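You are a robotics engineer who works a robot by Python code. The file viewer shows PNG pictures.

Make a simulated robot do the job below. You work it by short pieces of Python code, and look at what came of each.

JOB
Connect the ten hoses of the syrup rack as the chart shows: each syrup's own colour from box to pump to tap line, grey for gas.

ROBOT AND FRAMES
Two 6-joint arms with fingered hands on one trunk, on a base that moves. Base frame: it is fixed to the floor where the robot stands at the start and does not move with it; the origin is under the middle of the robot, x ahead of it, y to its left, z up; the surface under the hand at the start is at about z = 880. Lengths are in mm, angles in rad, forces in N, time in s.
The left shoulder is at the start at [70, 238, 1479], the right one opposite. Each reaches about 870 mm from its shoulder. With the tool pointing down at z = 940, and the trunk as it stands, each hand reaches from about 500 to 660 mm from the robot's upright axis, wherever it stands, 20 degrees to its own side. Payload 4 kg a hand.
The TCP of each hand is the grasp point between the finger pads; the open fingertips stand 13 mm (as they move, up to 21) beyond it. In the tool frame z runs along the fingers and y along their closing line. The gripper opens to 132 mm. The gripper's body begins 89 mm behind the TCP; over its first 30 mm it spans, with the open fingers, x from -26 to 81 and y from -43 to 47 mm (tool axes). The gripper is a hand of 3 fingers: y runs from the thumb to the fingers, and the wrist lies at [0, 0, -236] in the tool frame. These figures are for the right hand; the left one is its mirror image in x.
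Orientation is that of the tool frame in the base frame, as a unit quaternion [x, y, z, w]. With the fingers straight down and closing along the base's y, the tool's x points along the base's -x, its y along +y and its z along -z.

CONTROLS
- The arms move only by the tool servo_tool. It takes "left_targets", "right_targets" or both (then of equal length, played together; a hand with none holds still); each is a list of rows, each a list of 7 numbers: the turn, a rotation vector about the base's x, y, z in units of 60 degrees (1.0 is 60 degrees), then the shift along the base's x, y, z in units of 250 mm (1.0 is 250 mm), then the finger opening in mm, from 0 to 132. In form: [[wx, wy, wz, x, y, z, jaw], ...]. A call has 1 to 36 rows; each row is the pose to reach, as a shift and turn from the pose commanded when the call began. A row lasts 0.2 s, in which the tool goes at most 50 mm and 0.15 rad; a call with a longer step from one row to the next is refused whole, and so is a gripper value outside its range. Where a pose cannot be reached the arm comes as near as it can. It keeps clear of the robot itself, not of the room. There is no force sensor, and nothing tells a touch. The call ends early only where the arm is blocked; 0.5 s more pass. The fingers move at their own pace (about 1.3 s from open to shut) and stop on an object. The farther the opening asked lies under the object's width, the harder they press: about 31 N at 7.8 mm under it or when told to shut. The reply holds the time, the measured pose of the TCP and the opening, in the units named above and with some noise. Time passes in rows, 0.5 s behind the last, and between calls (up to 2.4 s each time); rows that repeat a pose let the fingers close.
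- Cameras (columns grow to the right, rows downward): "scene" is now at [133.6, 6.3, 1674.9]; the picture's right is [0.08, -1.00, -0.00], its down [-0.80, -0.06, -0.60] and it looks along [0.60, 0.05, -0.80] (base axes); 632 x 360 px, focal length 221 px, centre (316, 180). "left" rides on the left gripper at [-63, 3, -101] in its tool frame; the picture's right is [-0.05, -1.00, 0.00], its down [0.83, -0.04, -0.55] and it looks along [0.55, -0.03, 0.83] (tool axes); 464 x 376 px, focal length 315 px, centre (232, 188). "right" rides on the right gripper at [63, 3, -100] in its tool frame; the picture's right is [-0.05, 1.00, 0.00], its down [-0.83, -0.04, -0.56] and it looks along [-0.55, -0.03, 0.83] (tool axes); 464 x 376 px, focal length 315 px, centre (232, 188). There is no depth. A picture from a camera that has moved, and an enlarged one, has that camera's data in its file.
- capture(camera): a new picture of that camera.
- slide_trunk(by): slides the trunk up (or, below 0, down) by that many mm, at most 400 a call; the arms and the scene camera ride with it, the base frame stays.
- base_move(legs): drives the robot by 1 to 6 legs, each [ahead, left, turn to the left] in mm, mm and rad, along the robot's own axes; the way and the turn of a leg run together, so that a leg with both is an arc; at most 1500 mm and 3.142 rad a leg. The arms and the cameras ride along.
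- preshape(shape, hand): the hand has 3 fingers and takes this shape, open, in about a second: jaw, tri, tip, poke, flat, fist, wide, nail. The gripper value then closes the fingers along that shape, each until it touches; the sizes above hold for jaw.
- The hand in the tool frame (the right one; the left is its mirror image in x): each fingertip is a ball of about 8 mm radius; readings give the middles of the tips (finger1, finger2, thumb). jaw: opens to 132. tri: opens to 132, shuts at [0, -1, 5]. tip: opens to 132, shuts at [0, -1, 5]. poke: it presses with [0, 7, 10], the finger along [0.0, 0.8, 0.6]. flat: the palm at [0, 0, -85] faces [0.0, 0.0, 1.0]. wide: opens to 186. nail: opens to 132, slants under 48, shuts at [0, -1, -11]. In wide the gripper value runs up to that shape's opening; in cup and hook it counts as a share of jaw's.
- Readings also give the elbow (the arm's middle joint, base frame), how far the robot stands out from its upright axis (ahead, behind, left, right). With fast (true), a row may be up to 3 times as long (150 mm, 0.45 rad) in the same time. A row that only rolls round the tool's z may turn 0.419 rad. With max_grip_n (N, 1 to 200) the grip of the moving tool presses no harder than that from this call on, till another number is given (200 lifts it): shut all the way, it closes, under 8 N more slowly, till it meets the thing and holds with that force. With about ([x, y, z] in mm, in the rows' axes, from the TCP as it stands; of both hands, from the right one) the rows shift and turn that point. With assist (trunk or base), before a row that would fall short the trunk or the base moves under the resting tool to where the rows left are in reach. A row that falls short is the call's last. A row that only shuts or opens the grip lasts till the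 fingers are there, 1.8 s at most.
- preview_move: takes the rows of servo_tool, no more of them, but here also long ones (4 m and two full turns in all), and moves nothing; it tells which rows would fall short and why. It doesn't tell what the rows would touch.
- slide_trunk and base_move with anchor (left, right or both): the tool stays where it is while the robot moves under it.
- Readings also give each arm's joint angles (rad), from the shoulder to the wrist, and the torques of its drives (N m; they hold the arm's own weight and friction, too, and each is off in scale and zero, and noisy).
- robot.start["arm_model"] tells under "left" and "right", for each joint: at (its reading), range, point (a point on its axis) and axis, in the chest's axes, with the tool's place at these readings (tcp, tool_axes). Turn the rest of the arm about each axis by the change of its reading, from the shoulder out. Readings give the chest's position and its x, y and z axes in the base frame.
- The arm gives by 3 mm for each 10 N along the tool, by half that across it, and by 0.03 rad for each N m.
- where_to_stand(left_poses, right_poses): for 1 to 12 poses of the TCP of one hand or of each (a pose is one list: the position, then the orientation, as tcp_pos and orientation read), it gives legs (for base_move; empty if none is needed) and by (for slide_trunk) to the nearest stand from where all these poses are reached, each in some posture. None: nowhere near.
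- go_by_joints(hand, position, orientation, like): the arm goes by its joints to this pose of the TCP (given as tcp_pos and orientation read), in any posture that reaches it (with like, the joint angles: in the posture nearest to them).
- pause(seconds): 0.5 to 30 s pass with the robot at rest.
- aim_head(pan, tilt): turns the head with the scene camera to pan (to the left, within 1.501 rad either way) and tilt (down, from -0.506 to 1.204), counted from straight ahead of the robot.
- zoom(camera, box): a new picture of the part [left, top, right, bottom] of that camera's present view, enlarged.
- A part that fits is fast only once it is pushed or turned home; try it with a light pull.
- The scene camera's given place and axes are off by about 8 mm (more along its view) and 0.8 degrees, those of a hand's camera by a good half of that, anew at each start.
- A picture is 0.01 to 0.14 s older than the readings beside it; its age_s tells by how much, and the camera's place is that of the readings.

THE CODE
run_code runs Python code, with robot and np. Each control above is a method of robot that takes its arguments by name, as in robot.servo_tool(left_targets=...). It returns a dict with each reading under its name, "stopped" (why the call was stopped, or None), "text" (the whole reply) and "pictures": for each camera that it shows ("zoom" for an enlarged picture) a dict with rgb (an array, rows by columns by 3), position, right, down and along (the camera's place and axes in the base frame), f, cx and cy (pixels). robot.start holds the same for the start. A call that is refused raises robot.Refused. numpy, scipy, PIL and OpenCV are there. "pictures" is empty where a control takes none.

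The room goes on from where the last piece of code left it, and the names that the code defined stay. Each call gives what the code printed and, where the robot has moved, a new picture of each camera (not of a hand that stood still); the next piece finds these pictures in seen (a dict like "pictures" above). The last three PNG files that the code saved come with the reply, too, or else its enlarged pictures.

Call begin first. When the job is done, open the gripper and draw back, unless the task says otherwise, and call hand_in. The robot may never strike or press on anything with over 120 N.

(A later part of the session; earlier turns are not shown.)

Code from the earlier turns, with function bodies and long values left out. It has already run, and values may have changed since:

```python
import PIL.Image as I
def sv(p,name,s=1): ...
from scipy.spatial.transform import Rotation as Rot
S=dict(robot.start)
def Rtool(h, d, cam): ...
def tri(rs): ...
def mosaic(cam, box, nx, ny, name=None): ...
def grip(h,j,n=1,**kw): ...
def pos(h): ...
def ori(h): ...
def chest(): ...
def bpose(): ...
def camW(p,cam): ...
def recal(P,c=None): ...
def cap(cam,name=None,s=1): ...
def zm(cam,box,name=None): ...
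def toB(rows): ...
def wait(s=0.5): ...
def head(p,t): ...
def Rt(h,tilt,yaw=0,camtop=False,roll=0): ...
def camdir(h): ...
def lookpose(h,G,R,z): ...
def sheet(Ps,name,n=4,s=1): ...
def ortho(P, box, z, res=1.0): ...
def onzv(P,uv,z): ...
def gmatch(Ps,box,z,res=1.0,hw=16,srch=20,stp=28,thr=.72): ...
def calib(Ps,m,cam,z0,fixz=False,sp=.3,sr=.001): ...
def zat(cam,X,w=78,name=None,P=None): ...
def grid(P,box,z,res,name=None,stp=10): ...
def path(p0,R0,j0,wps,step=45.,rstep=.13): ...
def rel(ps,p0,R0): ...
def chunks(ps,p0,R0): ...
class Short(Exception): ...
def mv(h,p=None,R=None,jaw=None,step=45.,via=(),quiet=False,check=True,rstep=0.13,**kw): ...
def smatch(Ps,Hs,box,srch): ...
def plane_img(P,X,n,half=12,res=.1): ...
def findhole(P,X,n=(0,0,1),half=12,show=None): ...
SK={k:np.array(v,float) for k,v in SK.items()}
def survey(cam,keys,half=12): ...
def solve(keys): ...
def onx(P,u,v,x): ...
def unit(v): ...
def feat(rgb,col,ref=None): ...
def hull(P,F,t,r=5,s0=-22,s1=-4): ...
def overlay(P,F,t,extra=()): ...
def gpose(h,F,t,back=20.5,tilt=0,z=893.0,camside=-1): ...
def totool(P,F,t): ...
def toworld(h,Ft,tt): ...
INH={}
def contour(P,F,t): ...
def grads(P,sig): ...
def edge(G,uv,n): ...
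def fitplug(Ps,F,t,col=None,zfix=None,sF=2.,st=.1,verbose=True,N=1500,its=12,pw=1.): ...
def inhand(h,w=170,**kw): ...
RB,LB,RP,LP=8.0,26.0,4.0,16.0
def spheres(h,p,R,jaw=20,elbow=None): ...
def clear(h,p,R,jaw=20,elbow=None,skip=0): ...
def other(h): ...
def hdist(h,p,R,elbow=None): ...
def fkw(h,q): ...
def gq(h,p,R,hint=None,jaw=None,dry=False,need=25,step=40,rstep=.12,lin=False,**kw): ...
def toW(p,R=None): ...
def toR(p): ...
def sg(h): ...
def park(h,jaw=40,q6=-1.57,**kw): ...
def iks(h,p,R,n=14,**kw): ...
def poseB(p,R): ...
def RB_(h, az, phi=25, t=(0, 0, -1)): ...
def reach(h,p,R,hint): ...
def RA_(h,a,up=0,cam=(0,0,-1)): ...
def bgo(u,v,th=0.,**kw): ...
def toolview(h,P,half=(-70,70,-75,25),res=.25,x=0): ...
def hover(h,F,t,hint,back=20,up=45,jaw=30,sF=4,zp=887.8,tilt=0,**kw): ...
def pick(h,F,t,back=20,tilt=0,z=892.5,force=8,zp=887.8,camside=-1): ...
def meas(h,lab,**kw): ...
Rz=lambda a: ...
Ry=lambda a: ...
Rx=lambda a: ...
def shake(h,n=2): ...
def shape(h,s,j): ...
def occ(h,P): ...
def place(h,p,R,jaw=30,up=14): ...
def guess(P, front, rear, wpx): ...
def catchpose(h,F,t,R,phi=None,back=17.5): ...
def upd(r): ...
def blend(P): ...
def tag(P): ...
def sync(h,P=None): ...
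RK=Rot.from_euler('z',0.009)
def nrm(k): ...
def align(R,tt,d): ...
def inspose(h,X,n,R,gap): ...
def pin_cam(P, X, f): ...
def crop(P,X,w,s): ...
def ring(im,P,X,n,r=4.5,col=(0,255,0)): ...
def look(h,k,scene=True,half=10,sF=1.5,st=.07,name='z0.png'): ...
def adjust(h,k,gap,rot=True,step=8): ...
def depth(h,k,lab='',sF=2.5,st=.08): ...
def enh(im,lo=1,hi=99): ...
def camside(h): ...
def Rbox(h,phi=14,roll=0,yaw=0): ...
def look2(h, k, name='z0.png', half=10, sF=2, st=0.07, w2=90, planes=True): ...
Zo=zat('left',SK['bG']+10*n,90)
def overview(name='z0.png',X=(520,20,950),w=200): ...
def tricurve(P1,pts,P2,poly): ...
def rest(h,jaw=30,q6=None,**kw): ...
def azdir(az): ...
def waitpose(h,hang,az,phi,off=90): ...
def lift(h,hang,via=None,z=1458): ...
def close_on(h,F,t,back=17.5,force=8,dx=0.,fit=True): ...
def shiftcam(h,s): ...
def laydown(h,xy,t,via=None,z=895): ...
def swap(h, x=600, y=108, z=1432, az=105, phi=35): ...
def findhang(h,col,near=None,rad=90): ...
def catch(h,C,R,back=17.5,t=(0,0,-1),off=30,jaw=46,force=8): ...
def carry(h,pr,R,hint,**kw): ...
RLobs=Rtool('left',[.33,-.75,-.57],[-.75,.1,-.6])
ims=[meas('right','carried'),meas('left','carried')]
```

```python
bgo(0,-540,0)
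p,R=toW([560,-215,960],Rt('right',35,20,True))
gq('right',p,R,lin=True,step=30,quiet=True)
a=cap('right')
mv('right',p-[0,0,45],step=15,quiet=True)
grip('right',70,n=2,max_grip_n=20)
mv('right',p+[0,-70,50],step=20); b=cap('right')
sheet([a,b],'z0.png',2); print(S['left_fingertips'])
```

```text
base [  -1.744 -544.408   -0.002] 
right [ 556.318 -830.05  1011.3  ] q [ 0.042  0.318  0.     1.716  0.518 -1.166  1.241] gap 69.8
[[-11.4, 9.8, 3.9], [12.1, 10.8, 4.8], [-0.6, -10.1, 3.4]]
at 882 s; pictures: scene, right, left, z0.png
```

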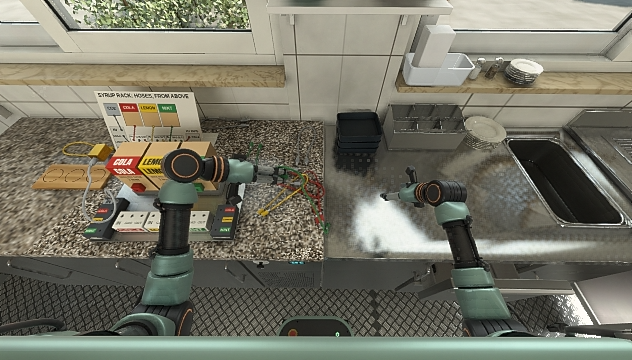

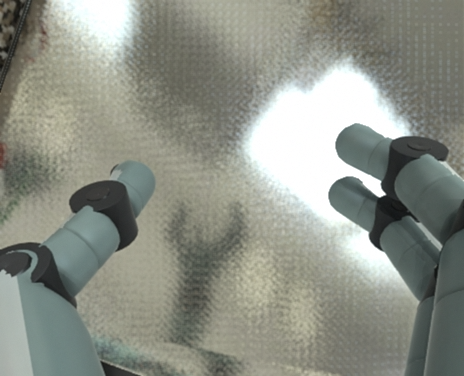

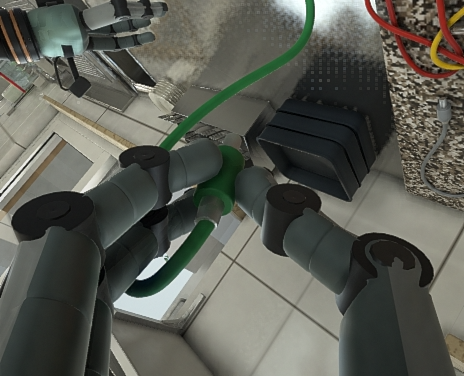

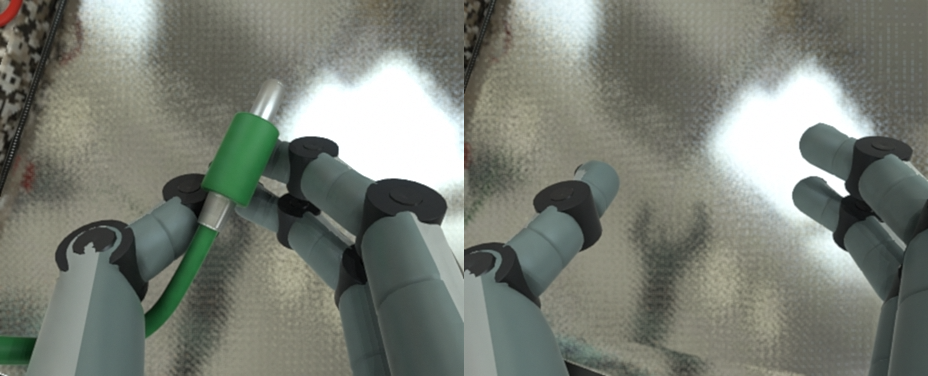

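```python
def swap(h,x=590,y=100,z=1425,az=110,phi=28,mid=True):
    o=other(h); s=sg(h)
    if S[o+'_shape']!='jaw': shape(o,'jaw',46)
    hang=toW([x+15,-s*(y-70),0])
    p,R=waitpose(o,hang,-s*az,phi,off=110)
    gq(o,p,R,hint=[.3,0,0,1.4,.5,-1.5,-2.7],jaw=46,lin=True,quiet=True)
    if mid: gq(h,*toW([x-20,s*50,1090],Rtool(h,[.15,-s*.85,-.5],[-.8,s*.1,-.4])),hint=[.3,0,0,1.5,1,-1.5,-1.7],step=30,rstep=.1,quiet=True)
    gq(h,*toW([x,-s*y,z-115],RA_(h,90,0,(0,0,1))),hint=[.8,-.2,0,1.4,1.4,-1.5,.7],step=30,rstep=.11,quiet=True)
    mv(h,toW([x,-s*y,z]),step=10); print(S[h+'_fingertips'])
    return hang
hang=swap('left',mid=False)
for i in range(2):
    C,P=findhang('right','green',hang,90)
    if i<1: wait(.5)
sv(P,'z0.png')
```

```text
left [ 589.762 -646.247 1424.9  ] q [ 0.773 -0.246  0.     1.374  1.328 -1.527  0.583] gap 8.7
[[-11.4, 9.8, 3.9], [11.9, 12.2, 4.5], [-0.6, -10.1, 3.4]]
hang px 236 250 w 22.4 -> [ 609.983 -580.088  976.728]
hang px 228 251 w 22.4 -> [ 615.619 -581.967  977.281]
at 907 s; pictures: scene, right, left, z0.png
```

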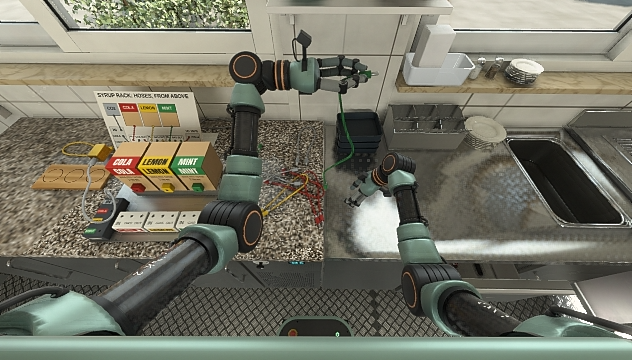

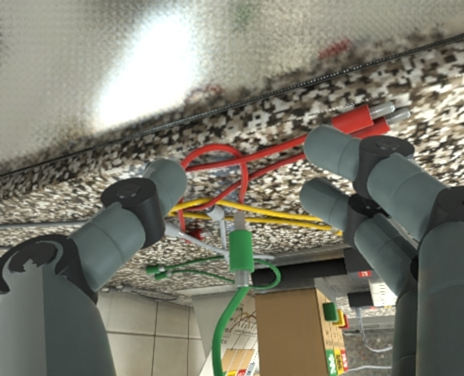

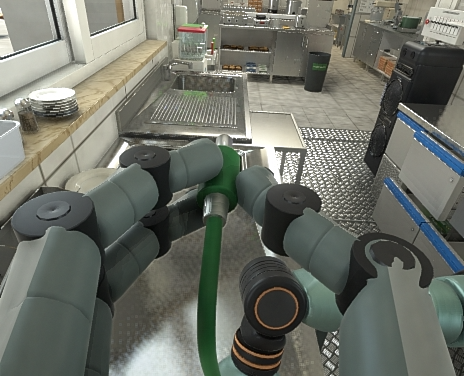

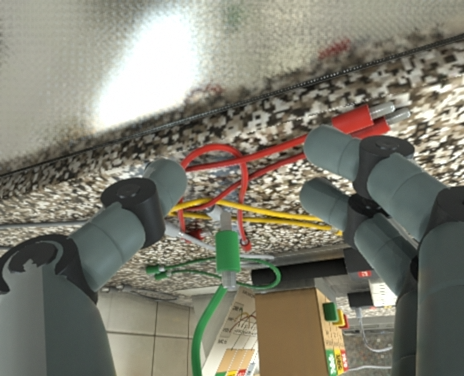

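```python
def dy(h):
    f=np.array(S[h+'_fingertips']); f=f[:2][np.argsort(sg(h)*f[:2,0])]  # camera-side finger first
    return f[0,1]-f[1,1]
def catch(h,C,R,back=17.5,t=(0,0,-1),off=30,jaw=46,force=8,dx=0.,tries=3):
    t=unit(t); F=np.array(C)+13*t; cd=R.apply([-sg(h),0,0]); cd=unit(cd-t*(cd@t)); ims=[]
    def target(): return F-back*t-R.apply([-sg(h)*dx,2.5,4.5])
    def fit(sF,st):
        P=sync(h); Z=occ(h,zat(h,F-10*t,200,P=P)); a,b=fitplug([Z],F,t,sF=sF,st=st,N=2500); ims.append(overlay(Z,a,b))
        if fitplug.score<20: sheet(ims[-3:],'z0.png',3); raise Short('poor fit')
        return a,b
    if off:
        mv(h,target()+off*cd,R,jaw=jaw,step=30,quiet=True)
        F,t=fit(6,.12); tt=R.inv().apply(t)
        if abs(tt[1])>.05: R=Rot.from_rotvec(-np.arcsin(tt[1])*R.apply([1,0,0])*.8)*R
        mv(h,target(),R,jaw=jaw,step=15,quiet=True)
    for k in range(tries):
        grip(h,23,n=4,max_grip_n=10)
        F,t=fit(3.5,.1); print(' move',target()-pos(h),'t in tool',R.inv().apply(t))
        mv(h,target(),R,step=15,quiet=True)
        grip(h,0,n=5,max_grip_n=force); d=dy(h); print(' try',k,'dx',dx,'dy %.1f'%d,S[h+'_finger_gap'],S[h+'_fingertips'])
        if abs(d)<=2.6: break
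        dx-=float(np.clip(d*.35,-2.5,2.5))
    tt=R.inv().apply(t); tt=unit([tt[0]*.8,0,tt[2]]); INH[h]=(np.array([-sg(h)*d*.4,2.,4.5])+back*tt,tt)
    ims.append(inhand(h,w=200,sF=2,st=.13))
    sheet(ims[-3:],'z0.png',3)
catch('right',np.array([613,-581,977.]),RB_('right',-108,28),dx=-1)
```

```text
plug F [ 603.896 -585.475  965.605] t [-0.002 -0.024 -1.   ] score 41.7
plug F [ 604.852 -581.757  964.455] t [-0.02  -0.064 -0.998] score 39.8
 move [ 2.434  4.441 -1.379] t in tool [ 0.528 -0.     0.849]
 try 0 dx -1 dy -11.0 4.0 [[11.8, 3.0, 2.9], [-11.6, 14.0, 6.2], [0.1, -11.5, 3.9]]
plug F [ 605.53  -577.962  964.836] t [-0.016 -0.068 -0.998] score 41.4
 move [1.208 5.982 1.37 ] t in tool [ 0.529 -0.006  0.848]
 try 1 dx 1.5 dy -1.0 0.0 [[12.1, 4.8, 4.5], [-12.7, 5.8, 4.3], [0.8, -2.9, 2.7]]
right in hand [ 7.936  5.644 20.643] [0.449 0.101 0.888] world [ 604.053 -572.609  964.49 ] [-0.086  0.049 -0.995] score 8.3
at 926 s; pictures: scene, right, z0.png
```

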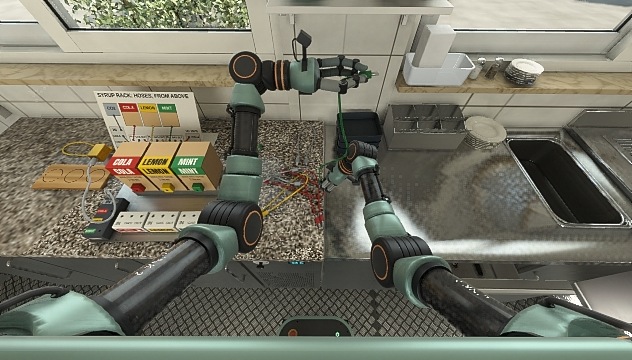

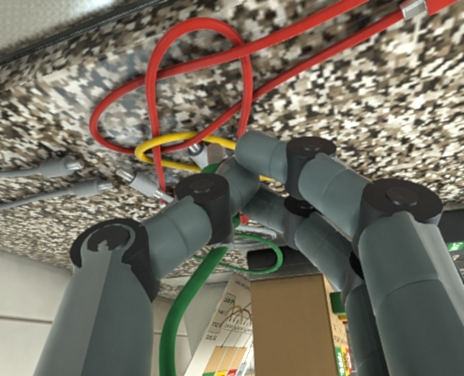

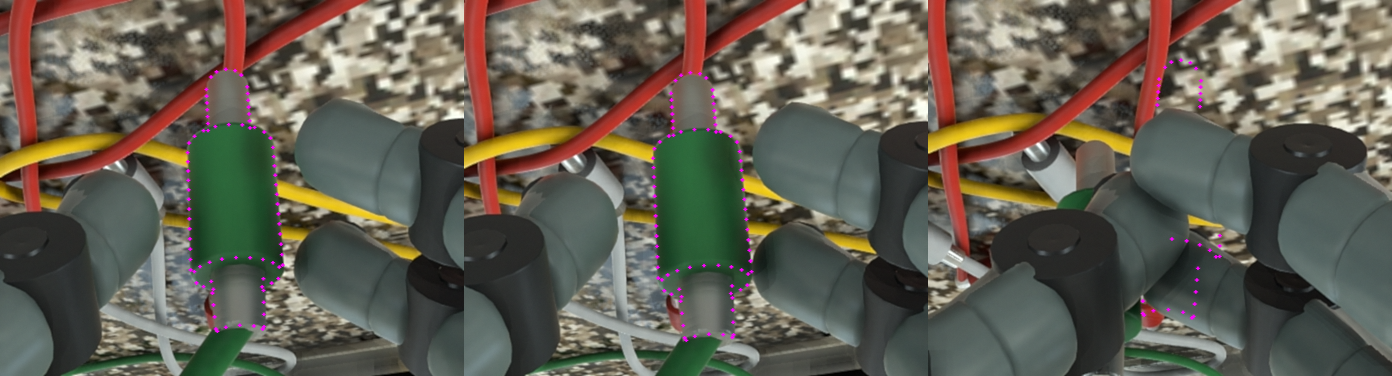

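```python
grip('right',50,max_grip_n=10)
mv('right',pos('right')+70*azdir(-108),step=15)
wait(1)
A=mosaic('scene',[290,60,395,210],1,3); sv(A,'z0.png',.8)
C,P=findhang('right','green',hang,90); print(S['left_fingertips'])
```

```text
right [ 585.899 -643.88   986.6  ] q [ 0.438 -0.075  0.     1.206  0.389 -1.477 -2.808] gap 48.6
hang px 252 224 w 26.4 -> [ 604.656 -576.025  975.864]
[[-11.9, 10.0, 5.2], [11.6, 10.9, 4.9], [0.8, -12.1, 3.4]]
at 931 s; pictures: scene, right, z0.png
```

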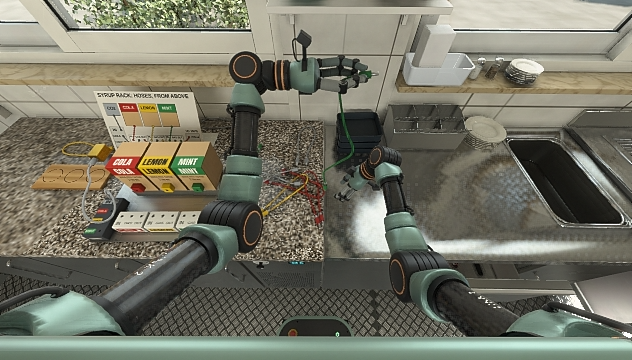

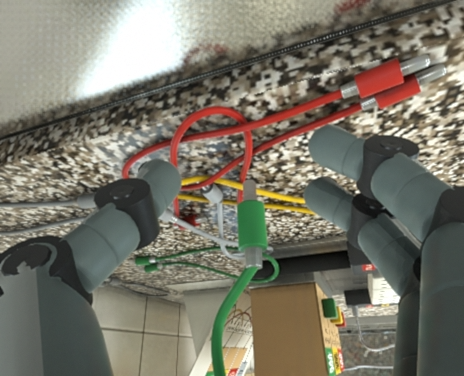

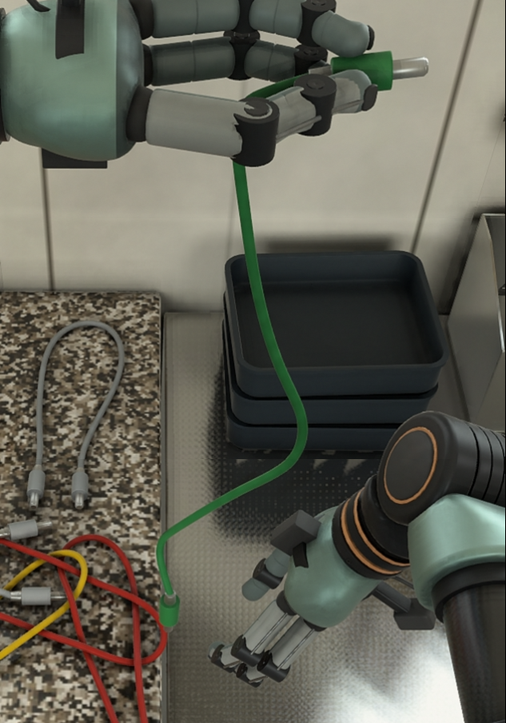

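```python
def catch(h,C,R,back=17.5,t=(0,0,-1),off=30,jaw=46,force=8,dx=0.,tries=3):
    t=unit(t); F=np.array(C)+13*t; cd=R.apply([-sg(h),0,0]); cd=unit(cd-t*(cd@t)); ims=[]
    def target(): return F-back*t-R.apply([-sg(h)*dx,2.5,4.5])
    def fit(sF,st):
        P=sync(h); Z=occ(h,zat(h,F-10*t,200,P=P)); a,b=fitplug([Z],F,t,sF=sF,st=st,N=2500); ims.append(overlay(Z,a,b))
        if fitplug.score<20: sheet(ims[-3:],'z0.png',3); raise Short('poor fit')
        return a,b
    if off:
        mv(h,target()+off*cd,R,jaw=jaw,step=30,quiet=True)
        F,t=fit(6,.12); tt=R.inv().apply(t)
        if abs(tt[1])>.05: R=Rot.from_rotvec(-np.arcsin(tt[1])*R.apply([1,0,0])*.8)*R
        mv(h,target(),R,jaw=jaw,step=15,quiet=True)
    for k in range(tries):
        grip(h,23,n=4,max_grip_n=10)
        for j in range(3):
            F,t=fit(3.5,.1); m=target()-pos(h); print(' move',m,'t in tool',R.inv().apply(t))
            mv(h,target(),R,step=15,quiet=True)
            if np.linalg.norm(m[:2])<2.2: break
        else: sheet(ims[-3:],'z0.png',3); raise Short('plug does not stay')
        grip(h,0,n=5,max_grip_n=force); d=dy(h); print(' try',k,'dx',dx,'dy %.1f'%d,S[h+'_finger_gap'],S[h+'_fingertips'])
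        if S[h+'_finger_gap']<2: raise Short('missed')
        if abs(d)<=2.6: break
        dx-=float(np.clip(d*.25,-1.5,1.5))
    tt=R.inv().apply(t); tt=unit([tt[0]*.8,0,tt[2]]); INH[h]=(np.array([-sg(h)*d*.4,2.,4.5])+back*tt,tt)
    ims.append(inhand(h,w=200,sF=2,st=.13))
    sheet(ims[-3:],'z0.png',3)
catch('right',np.array([604.7,-579,976.]),RB_('right',-120,39),dx=0)
```

```text
plug F [ 602.477 -583.152  966.592] t [-0.096 -0.16  -0.982] score 41.4
plug F [ 603.239 -583.951  966.252] t [-0.057 -0.105 -0.993] score 43.0
 move [ 0.213 -2.501  1.785] t in tool [ 0.718 -0.003  0.696]
plug F [ 602.932 -584.022  966.831] t [-0.038 -0.068 -0.997] score 43.8
 move [-1.494 -0.65   0.441] t in tool [ 0.688 -0.001  0.726]
 try 0 dx 0 dy 3.5 7.8 [[11.8, 12.4, 6.5], [-12.1, 8.9, 5.7], [-0.2, -12.8, 4.1]]
plug F [ 604.708 -583.368  966.599] t [-0.021 -0.044 -0.999] score 44.6
 move [ 1.263 -0.135 -0.854] t in tool [ 0.666 -0.004  0.746]
 try 1 dx -0.875 dy 7.7 8.7 [[11.9, 14.1, 5.1], [-11.9, 6.4, 3.9], [-0.6, -13.3, 3.2]]
plug F [ 601.913 -582.49   965.333] t [-0.048 -0.088 -0.995] score 39.0
 move [-2.434  0.412 -1.319] t in tool [ 0.704 -0.003  0.71 ]
plug F [ 603.77  -585.982  965.473] t [-0.033 -0.057 -0.998] score 44.7
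 move [ 1.056 -2.443  0.396] t in tool [ 0.679 -0.     0.734]
plug F [ 604.128 -585.154  967.324] t [-0.023 -0.04  -0.999] score 43.1
 move [ 0.566 -0.171 -0.322] t in tool [ 0.664 -0.001  0.747]
 try 2 dx -2.375 dy 2.1 5.7 [[12.2, 12.7, 5.8], [-12.8, 10.6, 5.0], [-0.1, -10.4, 3.7]]
right in hand [ 6.855  2.553 18.669] [ 0.509 -0.082  0.857] world [ 605.224 -583.041  967.881] [ 0.142  0.081 -0.987] score 24.4
at 951 s; pictures: scene, right, z0.png
```

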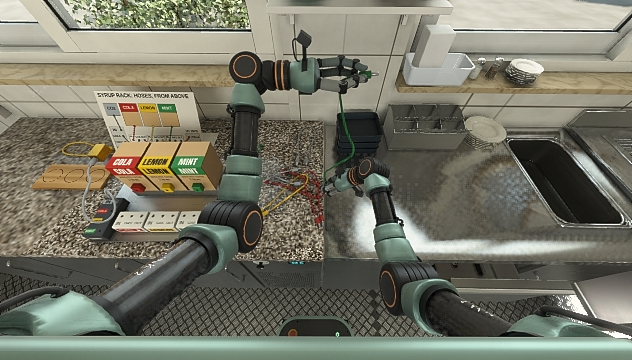

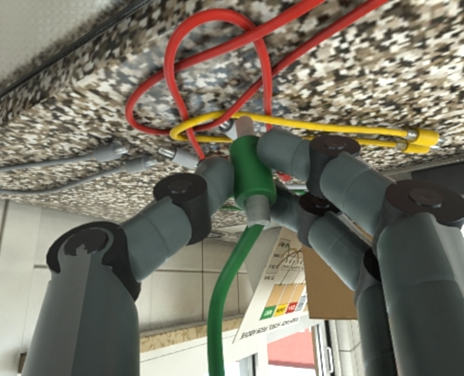

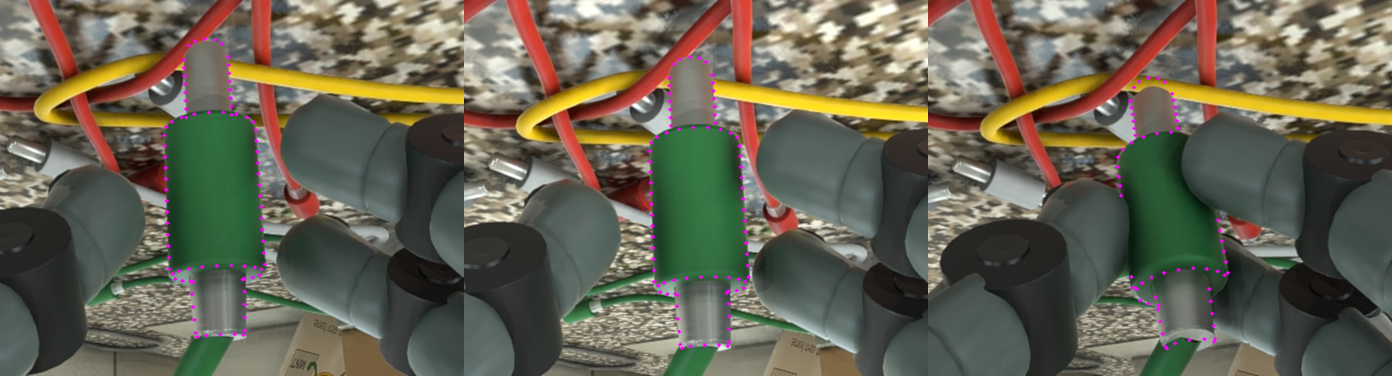

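```python
carry('right',[500,-95,1050],RB_('right',-115,68),[.1,.2,0,1.6,1.2,-1.3,-2.6],lin=True)
mv('left',pos('left')+[0,100,-60],step=30,quiet=True)
carry('left',[540,230,1170],Rbox('left',20),[-.2,0,0,2.2,0,-.7,1.57])
bgo(-10,-325,0)
ims=[meas('left','carried'),meas('right','carried')]
sheet(ims,'z1.png',2)
h='left'; k='bM'; p,R=inspose(h,SK[k],nrm(k),Rbox(h,15),14); print(clear(h,p,R,10),p)
mv(h,p,R,via=[(p+[-30,0,60],R,None)],step=25)
F1,t1=look2(h,k,sF=2.5,half=12)
```

```text
base [  -5.805 -322.223   -0.008] 
carried 962.2 7.4 [[-11.7, 8.5, 4.0], [11.9, 10.5, 5.2], [0.8, -12.1, 3.4]]
left in hand [-1.875  3.85  23.66 ] [-0.15   0.013  0.989] world [ 552.923  -92.582 1164.086] [ 0.98   0.016 -0.196] score 18.2
carried 962.2 5.4 [[12.2, 12.7, 5.8], [-12.8, 10.6, 5.0], [-0.1, -10.4, 3.7]]
right in hand [ 5.529  2.759 20.151] [ 0.379 -0.069  0.923] world [ 494.322 -405.49  1035.792] [ 0.366  0.62  -0.694] score 27.1
(16.4, 'pumps', 3) [ 541.403 -103.928  970.283]
left [ 542.22  -102.554  971.4  ] q [-0.194 -0.031  0.     1.353  0.     0.267  1.536] gap 5.3
 hole (array([-0.038,  4.182,  0.787]), np.float64(4.44), 72) 
 hole (array([-0.056,  6.226,  0.375]), np.float64(4.23), 56) 
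left in hand [-0.441  4.488 25.254] [-0.077  0.059  0.995] score 44.9 | tip-hole [-11.69   -1.89   -2.702] tilt [-0.004  0.048 -0.069]
at 969 s; pictures: scene, right, left, z1.png, z0.png
```

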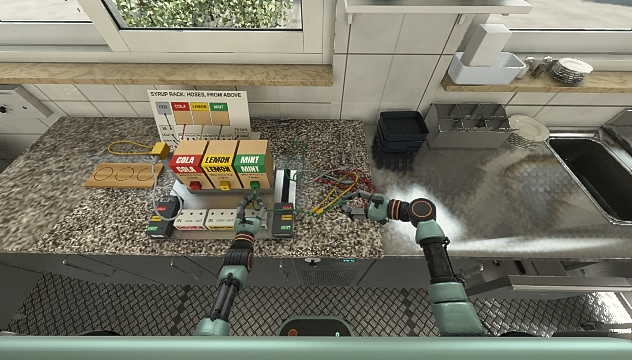

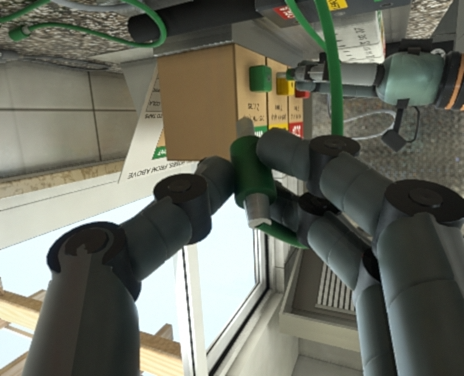

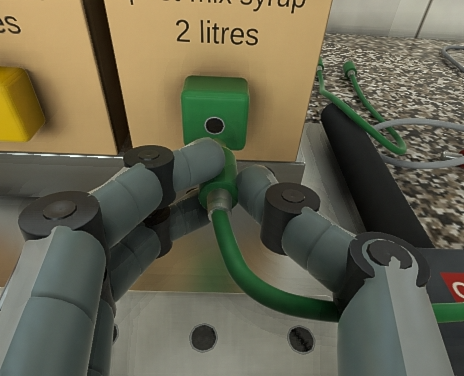

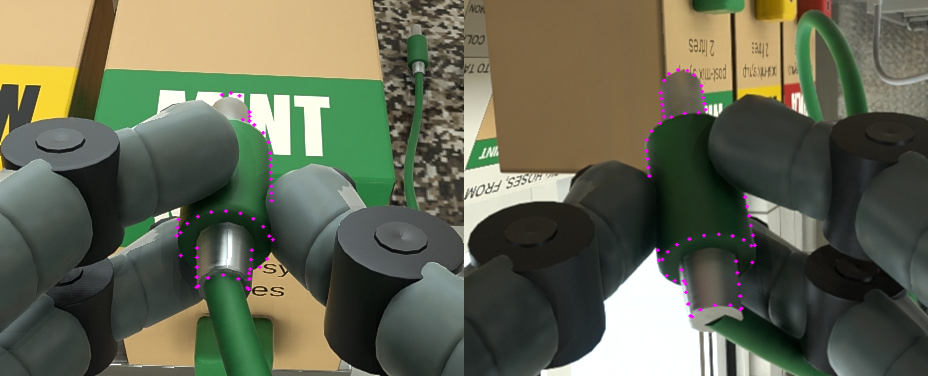

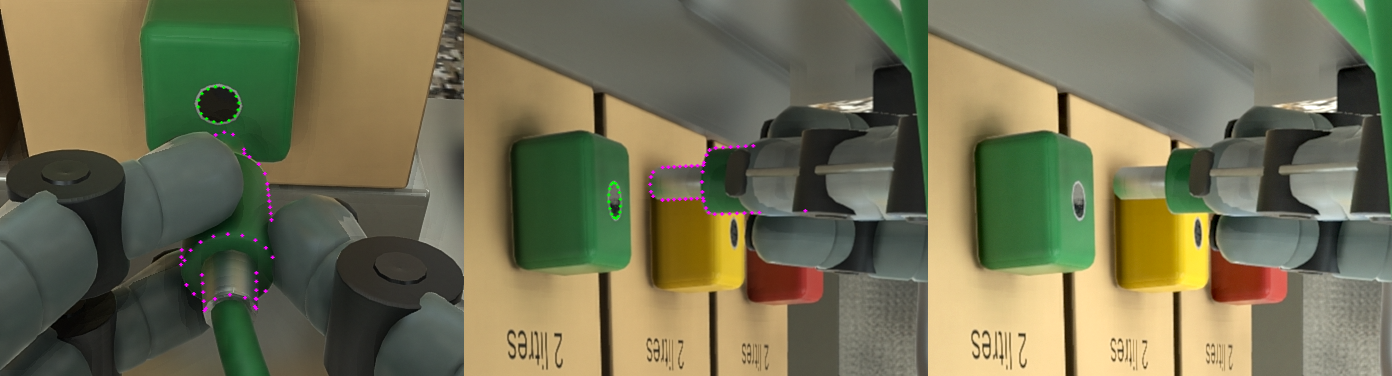

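```python
SK['bM']=SK['bM']+[0,4.3,0]; look.eh=look.eh+[0,4.3,0]
def lateral(k,F1,t1):
    n=nrm(k); e=F1+LP*t1-SK[k]; return e-(e@n)*n,e@n
def enter(h,k,F1,t1,d=7):
    lat,g=lateral(k,F1,t1); n=nrm(k)
    mv(h,pos(h)-lat-n*(g+d),step=3,via=[(pos(h)-lat,None,None)],quiet=True)
def depth2(h,k,lab=''):
    X,n=SK[k],nrm(k); o=other(h); P=sync(h); F,t=toworld(h,*INH[h]); Zo=zat(o,X+15*n,80); Zo['position']=look.Q[1]['position']; Zo=occ(h,Zo)
    g=(F+look.eh-X)@n
    F1,t1=fitplug([Zo],X+n*g,-n,sF=np.where(np.abs(n)>.5,3,.5),st=.03,verbose=False); d=F1-X
    print(lab,'face gap by hand %.1f, by side view %.1f'%(g,d@n),'score',round(fitplug.score,1),S[h+'_finger_gap'],round(dy(h),1),pos(h),S[h+'_joint torques'])
    return enh(Zo['rgb'])
adjust('left','bM',5)
F1,t1=look2('left','bM',sF=1.5,st=.05,name='z1.png')
lat,g=lateral('bM',F1,t1)
if np.linalg.norm(lat)<1.8:
    enter('left','bM',F1,t1); sheet([depth2('left','bM','entered')],'z0.png',1)
```

```text
hole (array([ 0.006, -0.624, -0.286]), np.float64(4.49), 43) 
 hole (array([-0.021,  2.35 ,  0.281]), np.float64(4.22), 48) 
left in hand [-0.127  4.491 25.85 ] [-0.077  0.05   0.996] score 47.4 | tip-hole [-3.986 -0.938 -1.481] tilt [ 0.    -0.013 -0.003]
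entered face gap by hand 10.8, by side view 10.0 score 24.3 5.5 -3.5 [558.234 -99.257 971.301] [6.86, -0.67, 0.15, 6.12, -0.01, 1.0, -0.05]
at 972 s; pictures: scene, left, z1.png, z0.png
```

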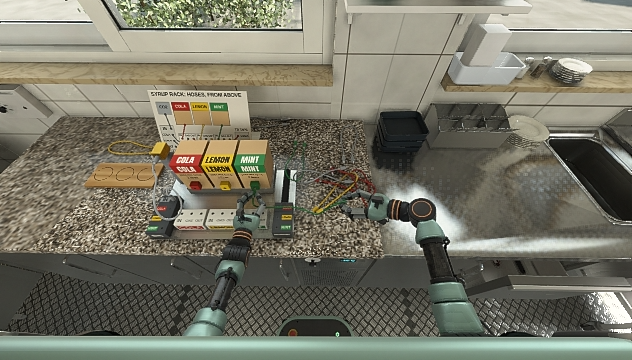

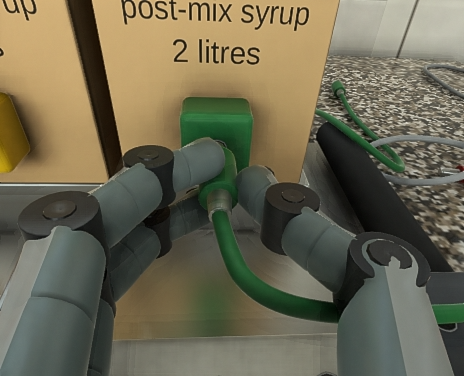

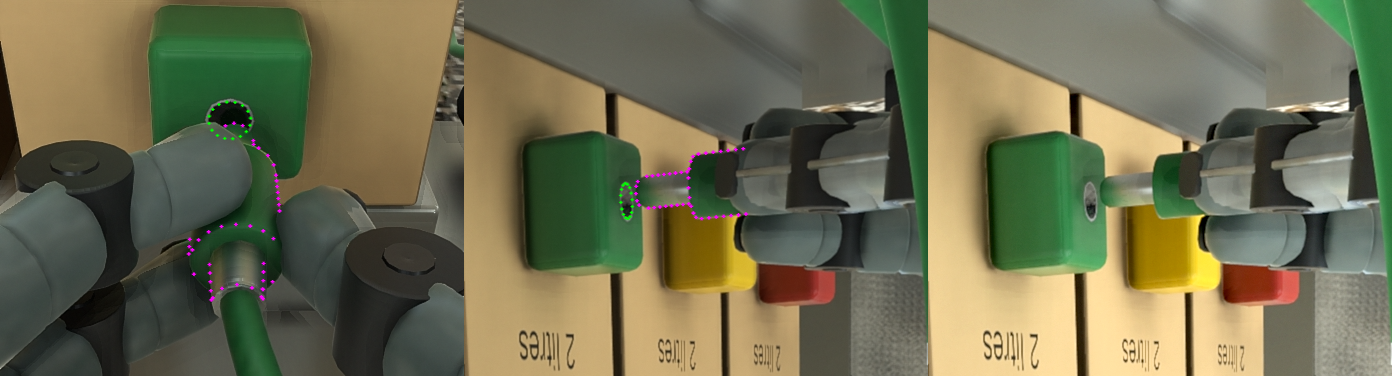

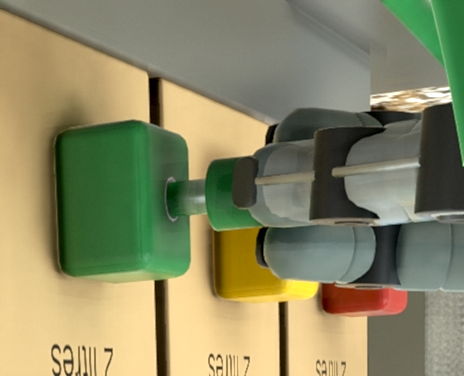

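```python
n=nrm('bM'); grip('left',0,n=2,max_grip_n=18); ims=[]
for d in (10,5,3):
    mv('left',pos('left')-n*d,step=4,quiet=True); ims.append(depth2('left','bM','push %d'%d))
sheet(ims,'z0.png',3)
```

```text
push 10 face gap by hand 4.4, by side view 3.8 score 16.1 5.6 -3.2 [564.635 -99.739 971.283] [10.2, -0.74, 0.15, 6.13, -0.14, 0.8, 0.0]
push 5 face gap by hand 2.4, by side view 1.5 score 16.4 5.6 -2.8 [566.575 -98.835 971.265] [13.02, -0.32, -0.05, 6.93, -0.12, 0.64, 0.03]
push 3 face gap by hand -1.9, by side view -4.5 score 11.3 5.7 -2.8 [570.893 -99.379 970.763] [11.91, -1.63, 0.11, 6.97, -0.07, 0.49, -0.04]
at 974 s; pictures: scene, left, z0.png
```

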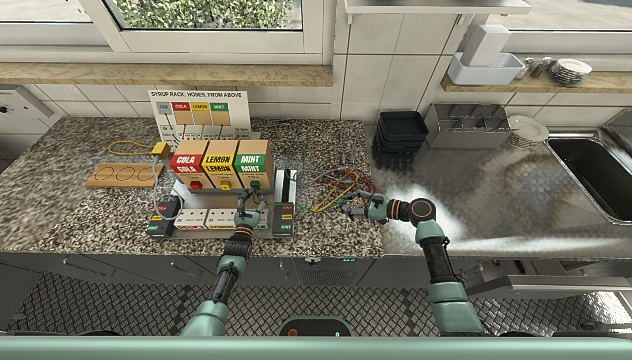

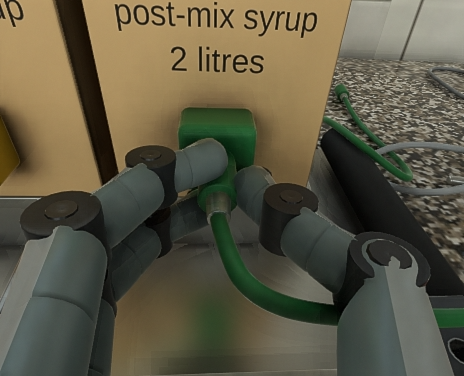

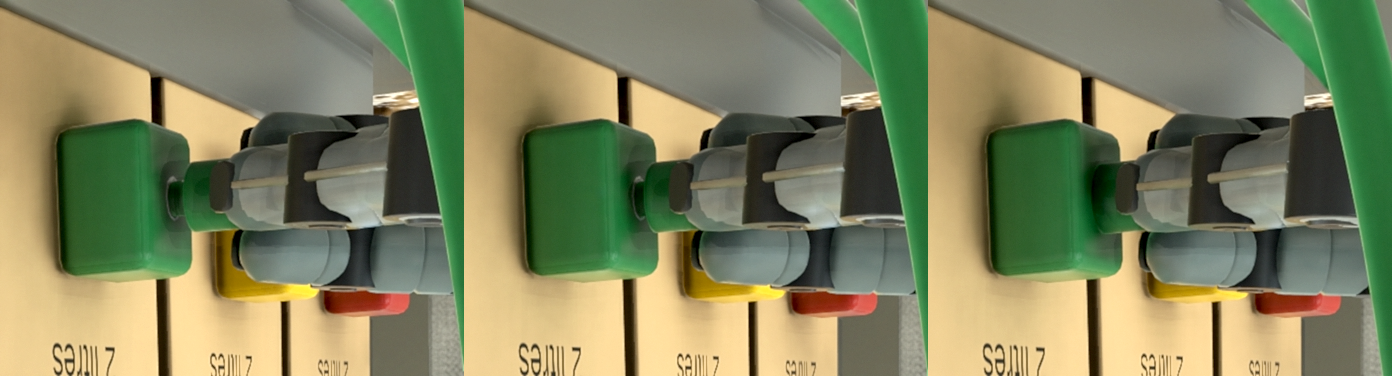

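```python
mv('left',pos('left')-n*1.5,step=3,quiet=True); mv('left',pos('left')+n*8,step=4,quiet=True); print('pull',pos('left'),S['left_joint torques'])
grip('left',30,n=2,max_grip_n=20)
mv('left',pos('left')+[-20,0,50],step=12,quiet=True); mv('left',pos('left')+[-30,20,110],Rbox('left',20),step=30,quiet=True)
Zo=zat('right',SK['bM']+10*n,80); sv(Zo,'z1.png')
rest('left')
carry('right',[470,-215,1080],RB_('right',-160,30),[0,0,0,1.9,.2,-1.4,-1.9],lin=True)
print(pos('right'))
bgo(-10,0,0)
M=overview('z0.png',(500,-80,980),160)
```

```text
pull [ 570.545 -100.478  971.3  ] [8.07, -1.47, 0.07, 5.84, -0.34, 0.94, 0.05]
Traceback (most recent call last):
  File "code123", line 4, in <module>
    mv('left',pos('left')+[-20,0,50],step=12,quiet=True); mv('left',pos('left')+[-30,20,110],Rbox('left',20),step=30,quiet=True)
                                                          ~~^^^^^^^^^^^^^^^^^^^^^^^^^^^^^^^^^^^^^^^^^^^^^^^^^^^^^^^^^^^^^^^^^^^^
  File "code19", line 38, in mv
    if 'every row is in reach' not in t: raise Short(t.split('\n')[0])
                                         ^^^^^^^^^^^^^^^^^^^^^^^^^^^^^
Short: left hand would fall short: row 1, 2, 3, 4 (row 1: the arm can't take that pose from this posture; short by 4.0 mm and 0.0 rad; another posture of the arm reaches the last pose; with assist the robot looks for a place from which the rows are in reach)
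at 978 s; pictures: scene, left
```

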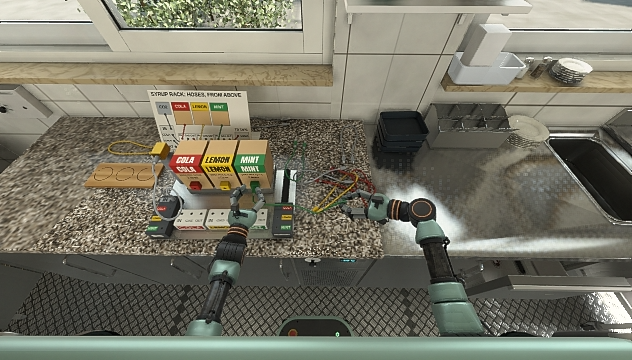

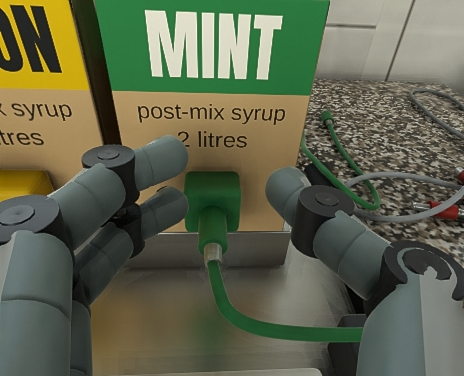

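```python
def gjq(h,q,jaw=None,**kw):
    p,R,_=fkw(h,q); return gq(h,p,R,hint=q,jaw=jaw,**kw)
print(S['left_joint angles'])
q=np.array(S['left_joint angles']); q[[0,1,3,4,5]]=[-.3,.03,2.05,q[4]*.5,-.45]
gjq('left',q,need=15)
Zo=zat('right',SK['bM']+10*n,80); sv(Zo,'z1.png')
rest('left')
carry('right',[470,-215,1080],RB_('right',-160,30),[0,0,0,1.9,.2,-1.4,-1.9],lin=True)
print(pos('right'))
bgo(-10,0,0)
M=overview('z0.png',(500,-80,980),160)
```

```text
[-0.223, 0.002, 0.0, 1.503, -0.229, 0.216, 1.787]
left [ 538.253  -72.19  1133.   ] q [-0.309  0.03   0.     2.065 -0.119 -0.454  1.789] gap 29.8
left [ 518.838  -76.155 1280.6  ] q [-0.368  0.443  0.     2.311 -0.026 -0.288  1.618] gap 29.8
[ 461.795 -539.883 1081.8  ]
base [-16.439  -6.184   0.003]
at 990 s; pictures: scene, right, left, z1.png, z0.png
```

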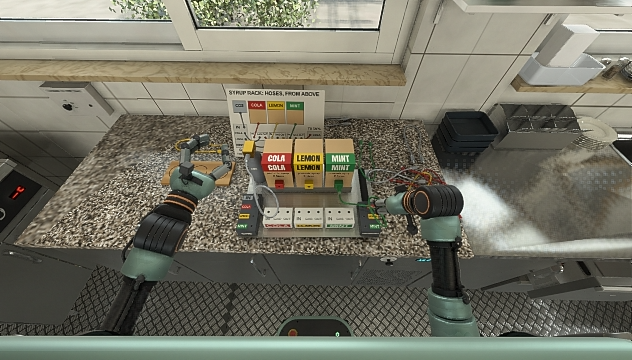

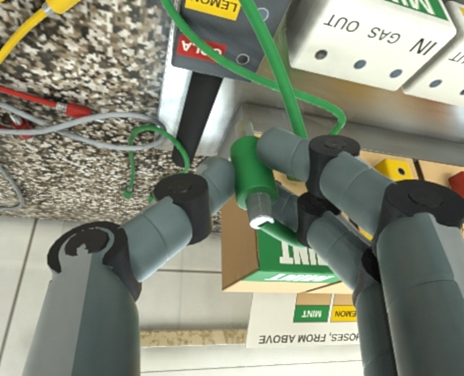

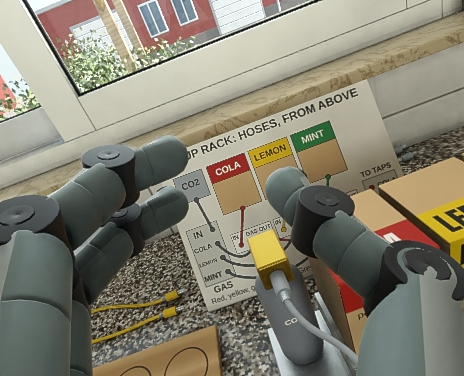

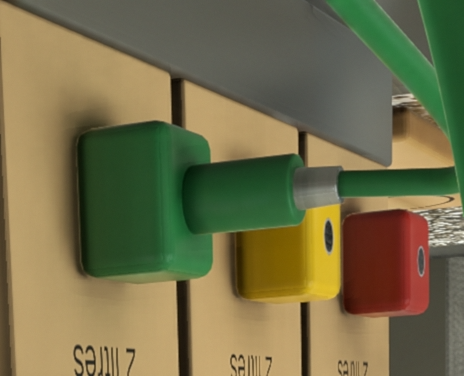

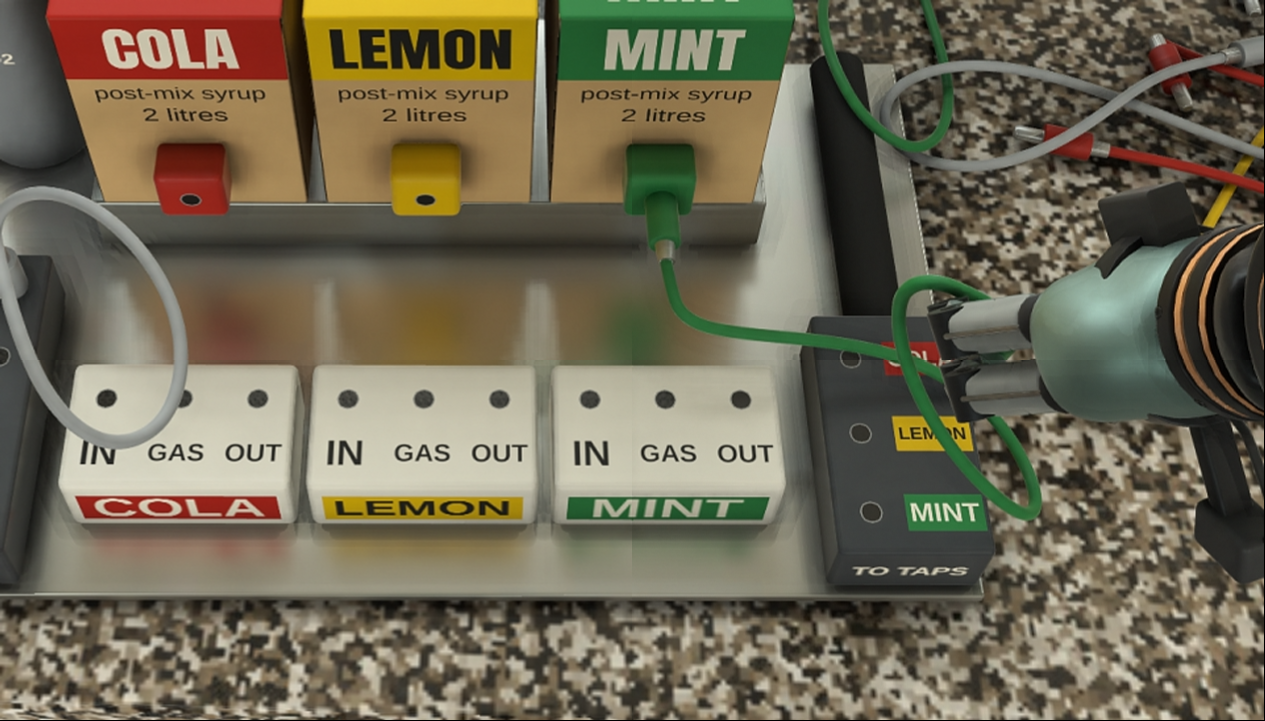

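```python
TETH={'left':None,'right':None}
def anchor(h):
    a=TETH[h]
    if a is None: return None
    return pos(other(h)) if isinstance(a,str) else np.array(a)
def tcheck(h,ps,lim=415):
    a=anchor(h)
    if a is not None:
        d=max(np.linalg.norm(p-a) for p in ps)
        if d>lim and d>np.linalg.norm(pos(h)-a)+3: raise Short('hose too short: %.0f'%d)
if '_mv0' not in globals(): _mv0=mv; _bgo0=bgo
def mv(h,p=None,R=None,jaw=None,via=(),**kw):
    tcheck(h,[np.array(w[0],float) for w in list(via)+[(p,)] if w[0] is not None]+[pos(h)]); return _mv0(h,p,R,jaw,via=via,**kw)
def bgo(u,v,th=0.,**kw):
    for h in TETH:
        if TETH[h] is not None and not isinstance(TETH[h],str) and kw.get('anchor') not in (h,'both'):
            tcheck(h,[Rot.from_euler('z',th).apply(toR(pos(h)))+[u,v,0]])
    return _bgo0(u,v,th,**kw)
TETH['right']=SK['bM']+36*nrm('bM')
for k,n_ in enumerate('CLM'):
    for j,w in enumerate(['in','gas','out']): SK[n_+w]=np.array([501.8,168.9,933.7])+RK.apply([0,-114.3*k-36.2*j,0])
SK['bL']=np.array([594.,18.3,968.6])
mv('right',pos('right')+[20,0,10],RB_('right',-178,24),quiet=True)
bgo(-10,165,0)
im=meas('right','carried')
M=overview('z0.png',(500,-80,980),160); I.fromarray(im).save('z1.png')
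```

```text
base [ -5.417 166.552   0.001] 
carried 997.5 5.0 [[12.1, 12.7, 5.1], [-11.5, 9.8, 5.2], [-0.1, -10.4, 3.7]]
right in hand [ 4.231  2.678 20.58 ] [ 0.329 -0.103  0.939] world [ 490.455  -43.043 1069.544] [ 0.083 -0.102 -0.991] score 26.6
at 997 s; pictures: scene, right, left, z0.png, z1.png
```

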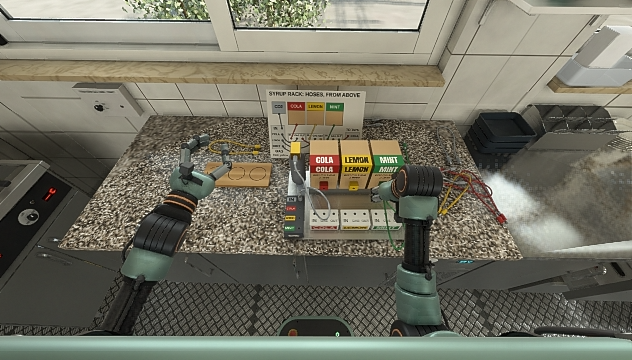

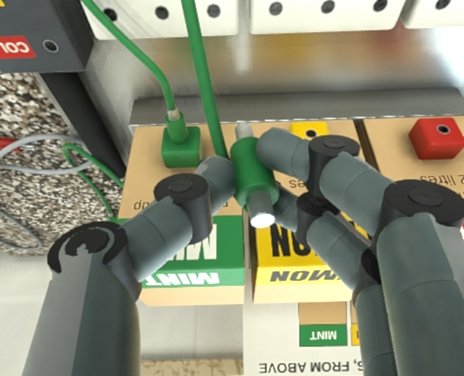

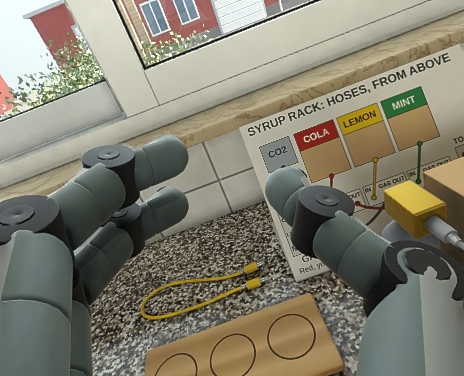

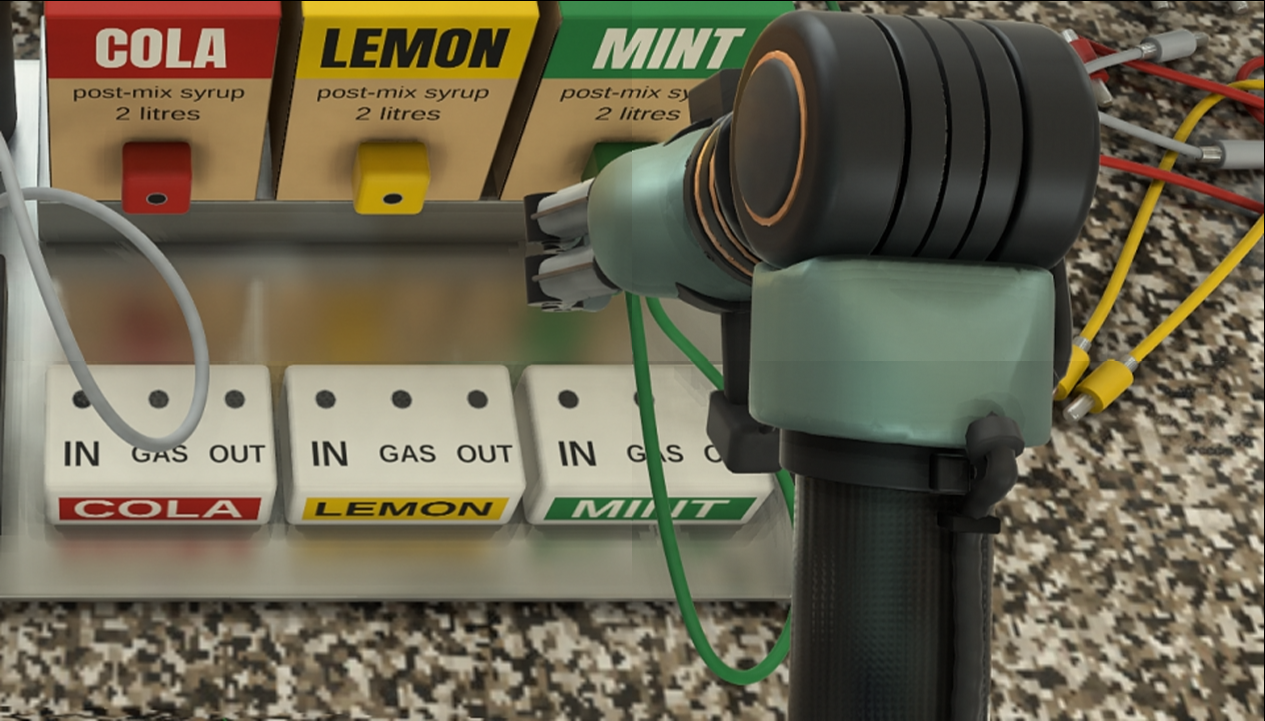

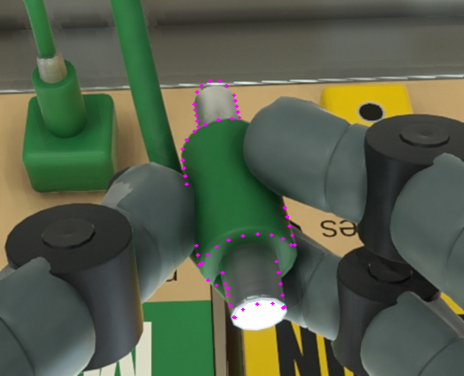

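```python
import inspect
print(pos('right'), bpose(), dy('right'), S.get('time') if isinstance(S,dict) else None)
print({k:np.round(v,1) for k,v in SK.items()})
```

```text
[ 486.058  -45.824 1090.076] [ -5.417 166.552   0.001] 2.8999999999999986 None
{'gIN': array([567.1, 226.1, 928.8]), 'gC': array([526.6, 225.7, 928.8]), 'gL': array([486.1, 225.3, 928.8]), 'gM': array([445.8, 225. , 928.8]), 'Cin': array([501.8, 168.9, 933.7]), 'Cgas': array([502.1, 132.7, 933.7]), 'Cout': array([502.5,  96.5, 933.7]), 'Lin': array([502.8,  54.6, 933.7]), 'Lgas': array([503.2,  18.4, 933.7]), 'Lout': array([503.5, -17.8, 933.7]), 'Min': array([503.9, -59.7, 933.7]), 'Mgas': array([504.2, -95.9, 933.7]), 'Mout': array([ 504.5, -132.1,  933.7]), 'tC': array([ 527.6, -184. ,  928. ]), 'tL': array([ 487.6, -184. ,  928. ]), 'tM': array([ 447.6, -184. ,  928. ]), 'bC': array([593. , 132.3, 968.6]), 'bL': array([594. ,  18.3, 968.6]), 'bM': array([595.1, -95.6, 968.6]), 'bG': array([ 657.5,  239.5, 1078.8])}
at 997 s; pictures: none, as the robot has not moved
```

```python
p,R=inspose('right',SK['Min'],nrm('Min'),ori('right'),16)
print(p,(R*ori('right').inv()).magnitude())
mv('right',p,R,via=[(p+[0,0,50],R,None)],step=20)
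print(dy('right'))
look('right','Min')
```

```text
[501.175 -64.57  986.135] 0.13210532378042894
right [498.978 -68.184 985.2  ] q [ 0.042  0.072  0.     1.768  0.175 -1.47  -1.555] gap 5.0
2.8999999999999986
hole (array([ 0.723, -0.787,  0.   ]), np.float64(4.52), 72) 
right in hand [ 3.506  2.768 20.637] [ 0.293 -0.104  0.95 ] score 23.0 | tip-hole [-0.494 -2.408 15.577] tilt [ 0.04  -0.002  0.001]
 scene hole [ 0.585  2.079 -0.299] 4.17 46
at 999 s; pictures: scene, right, z0.png
```

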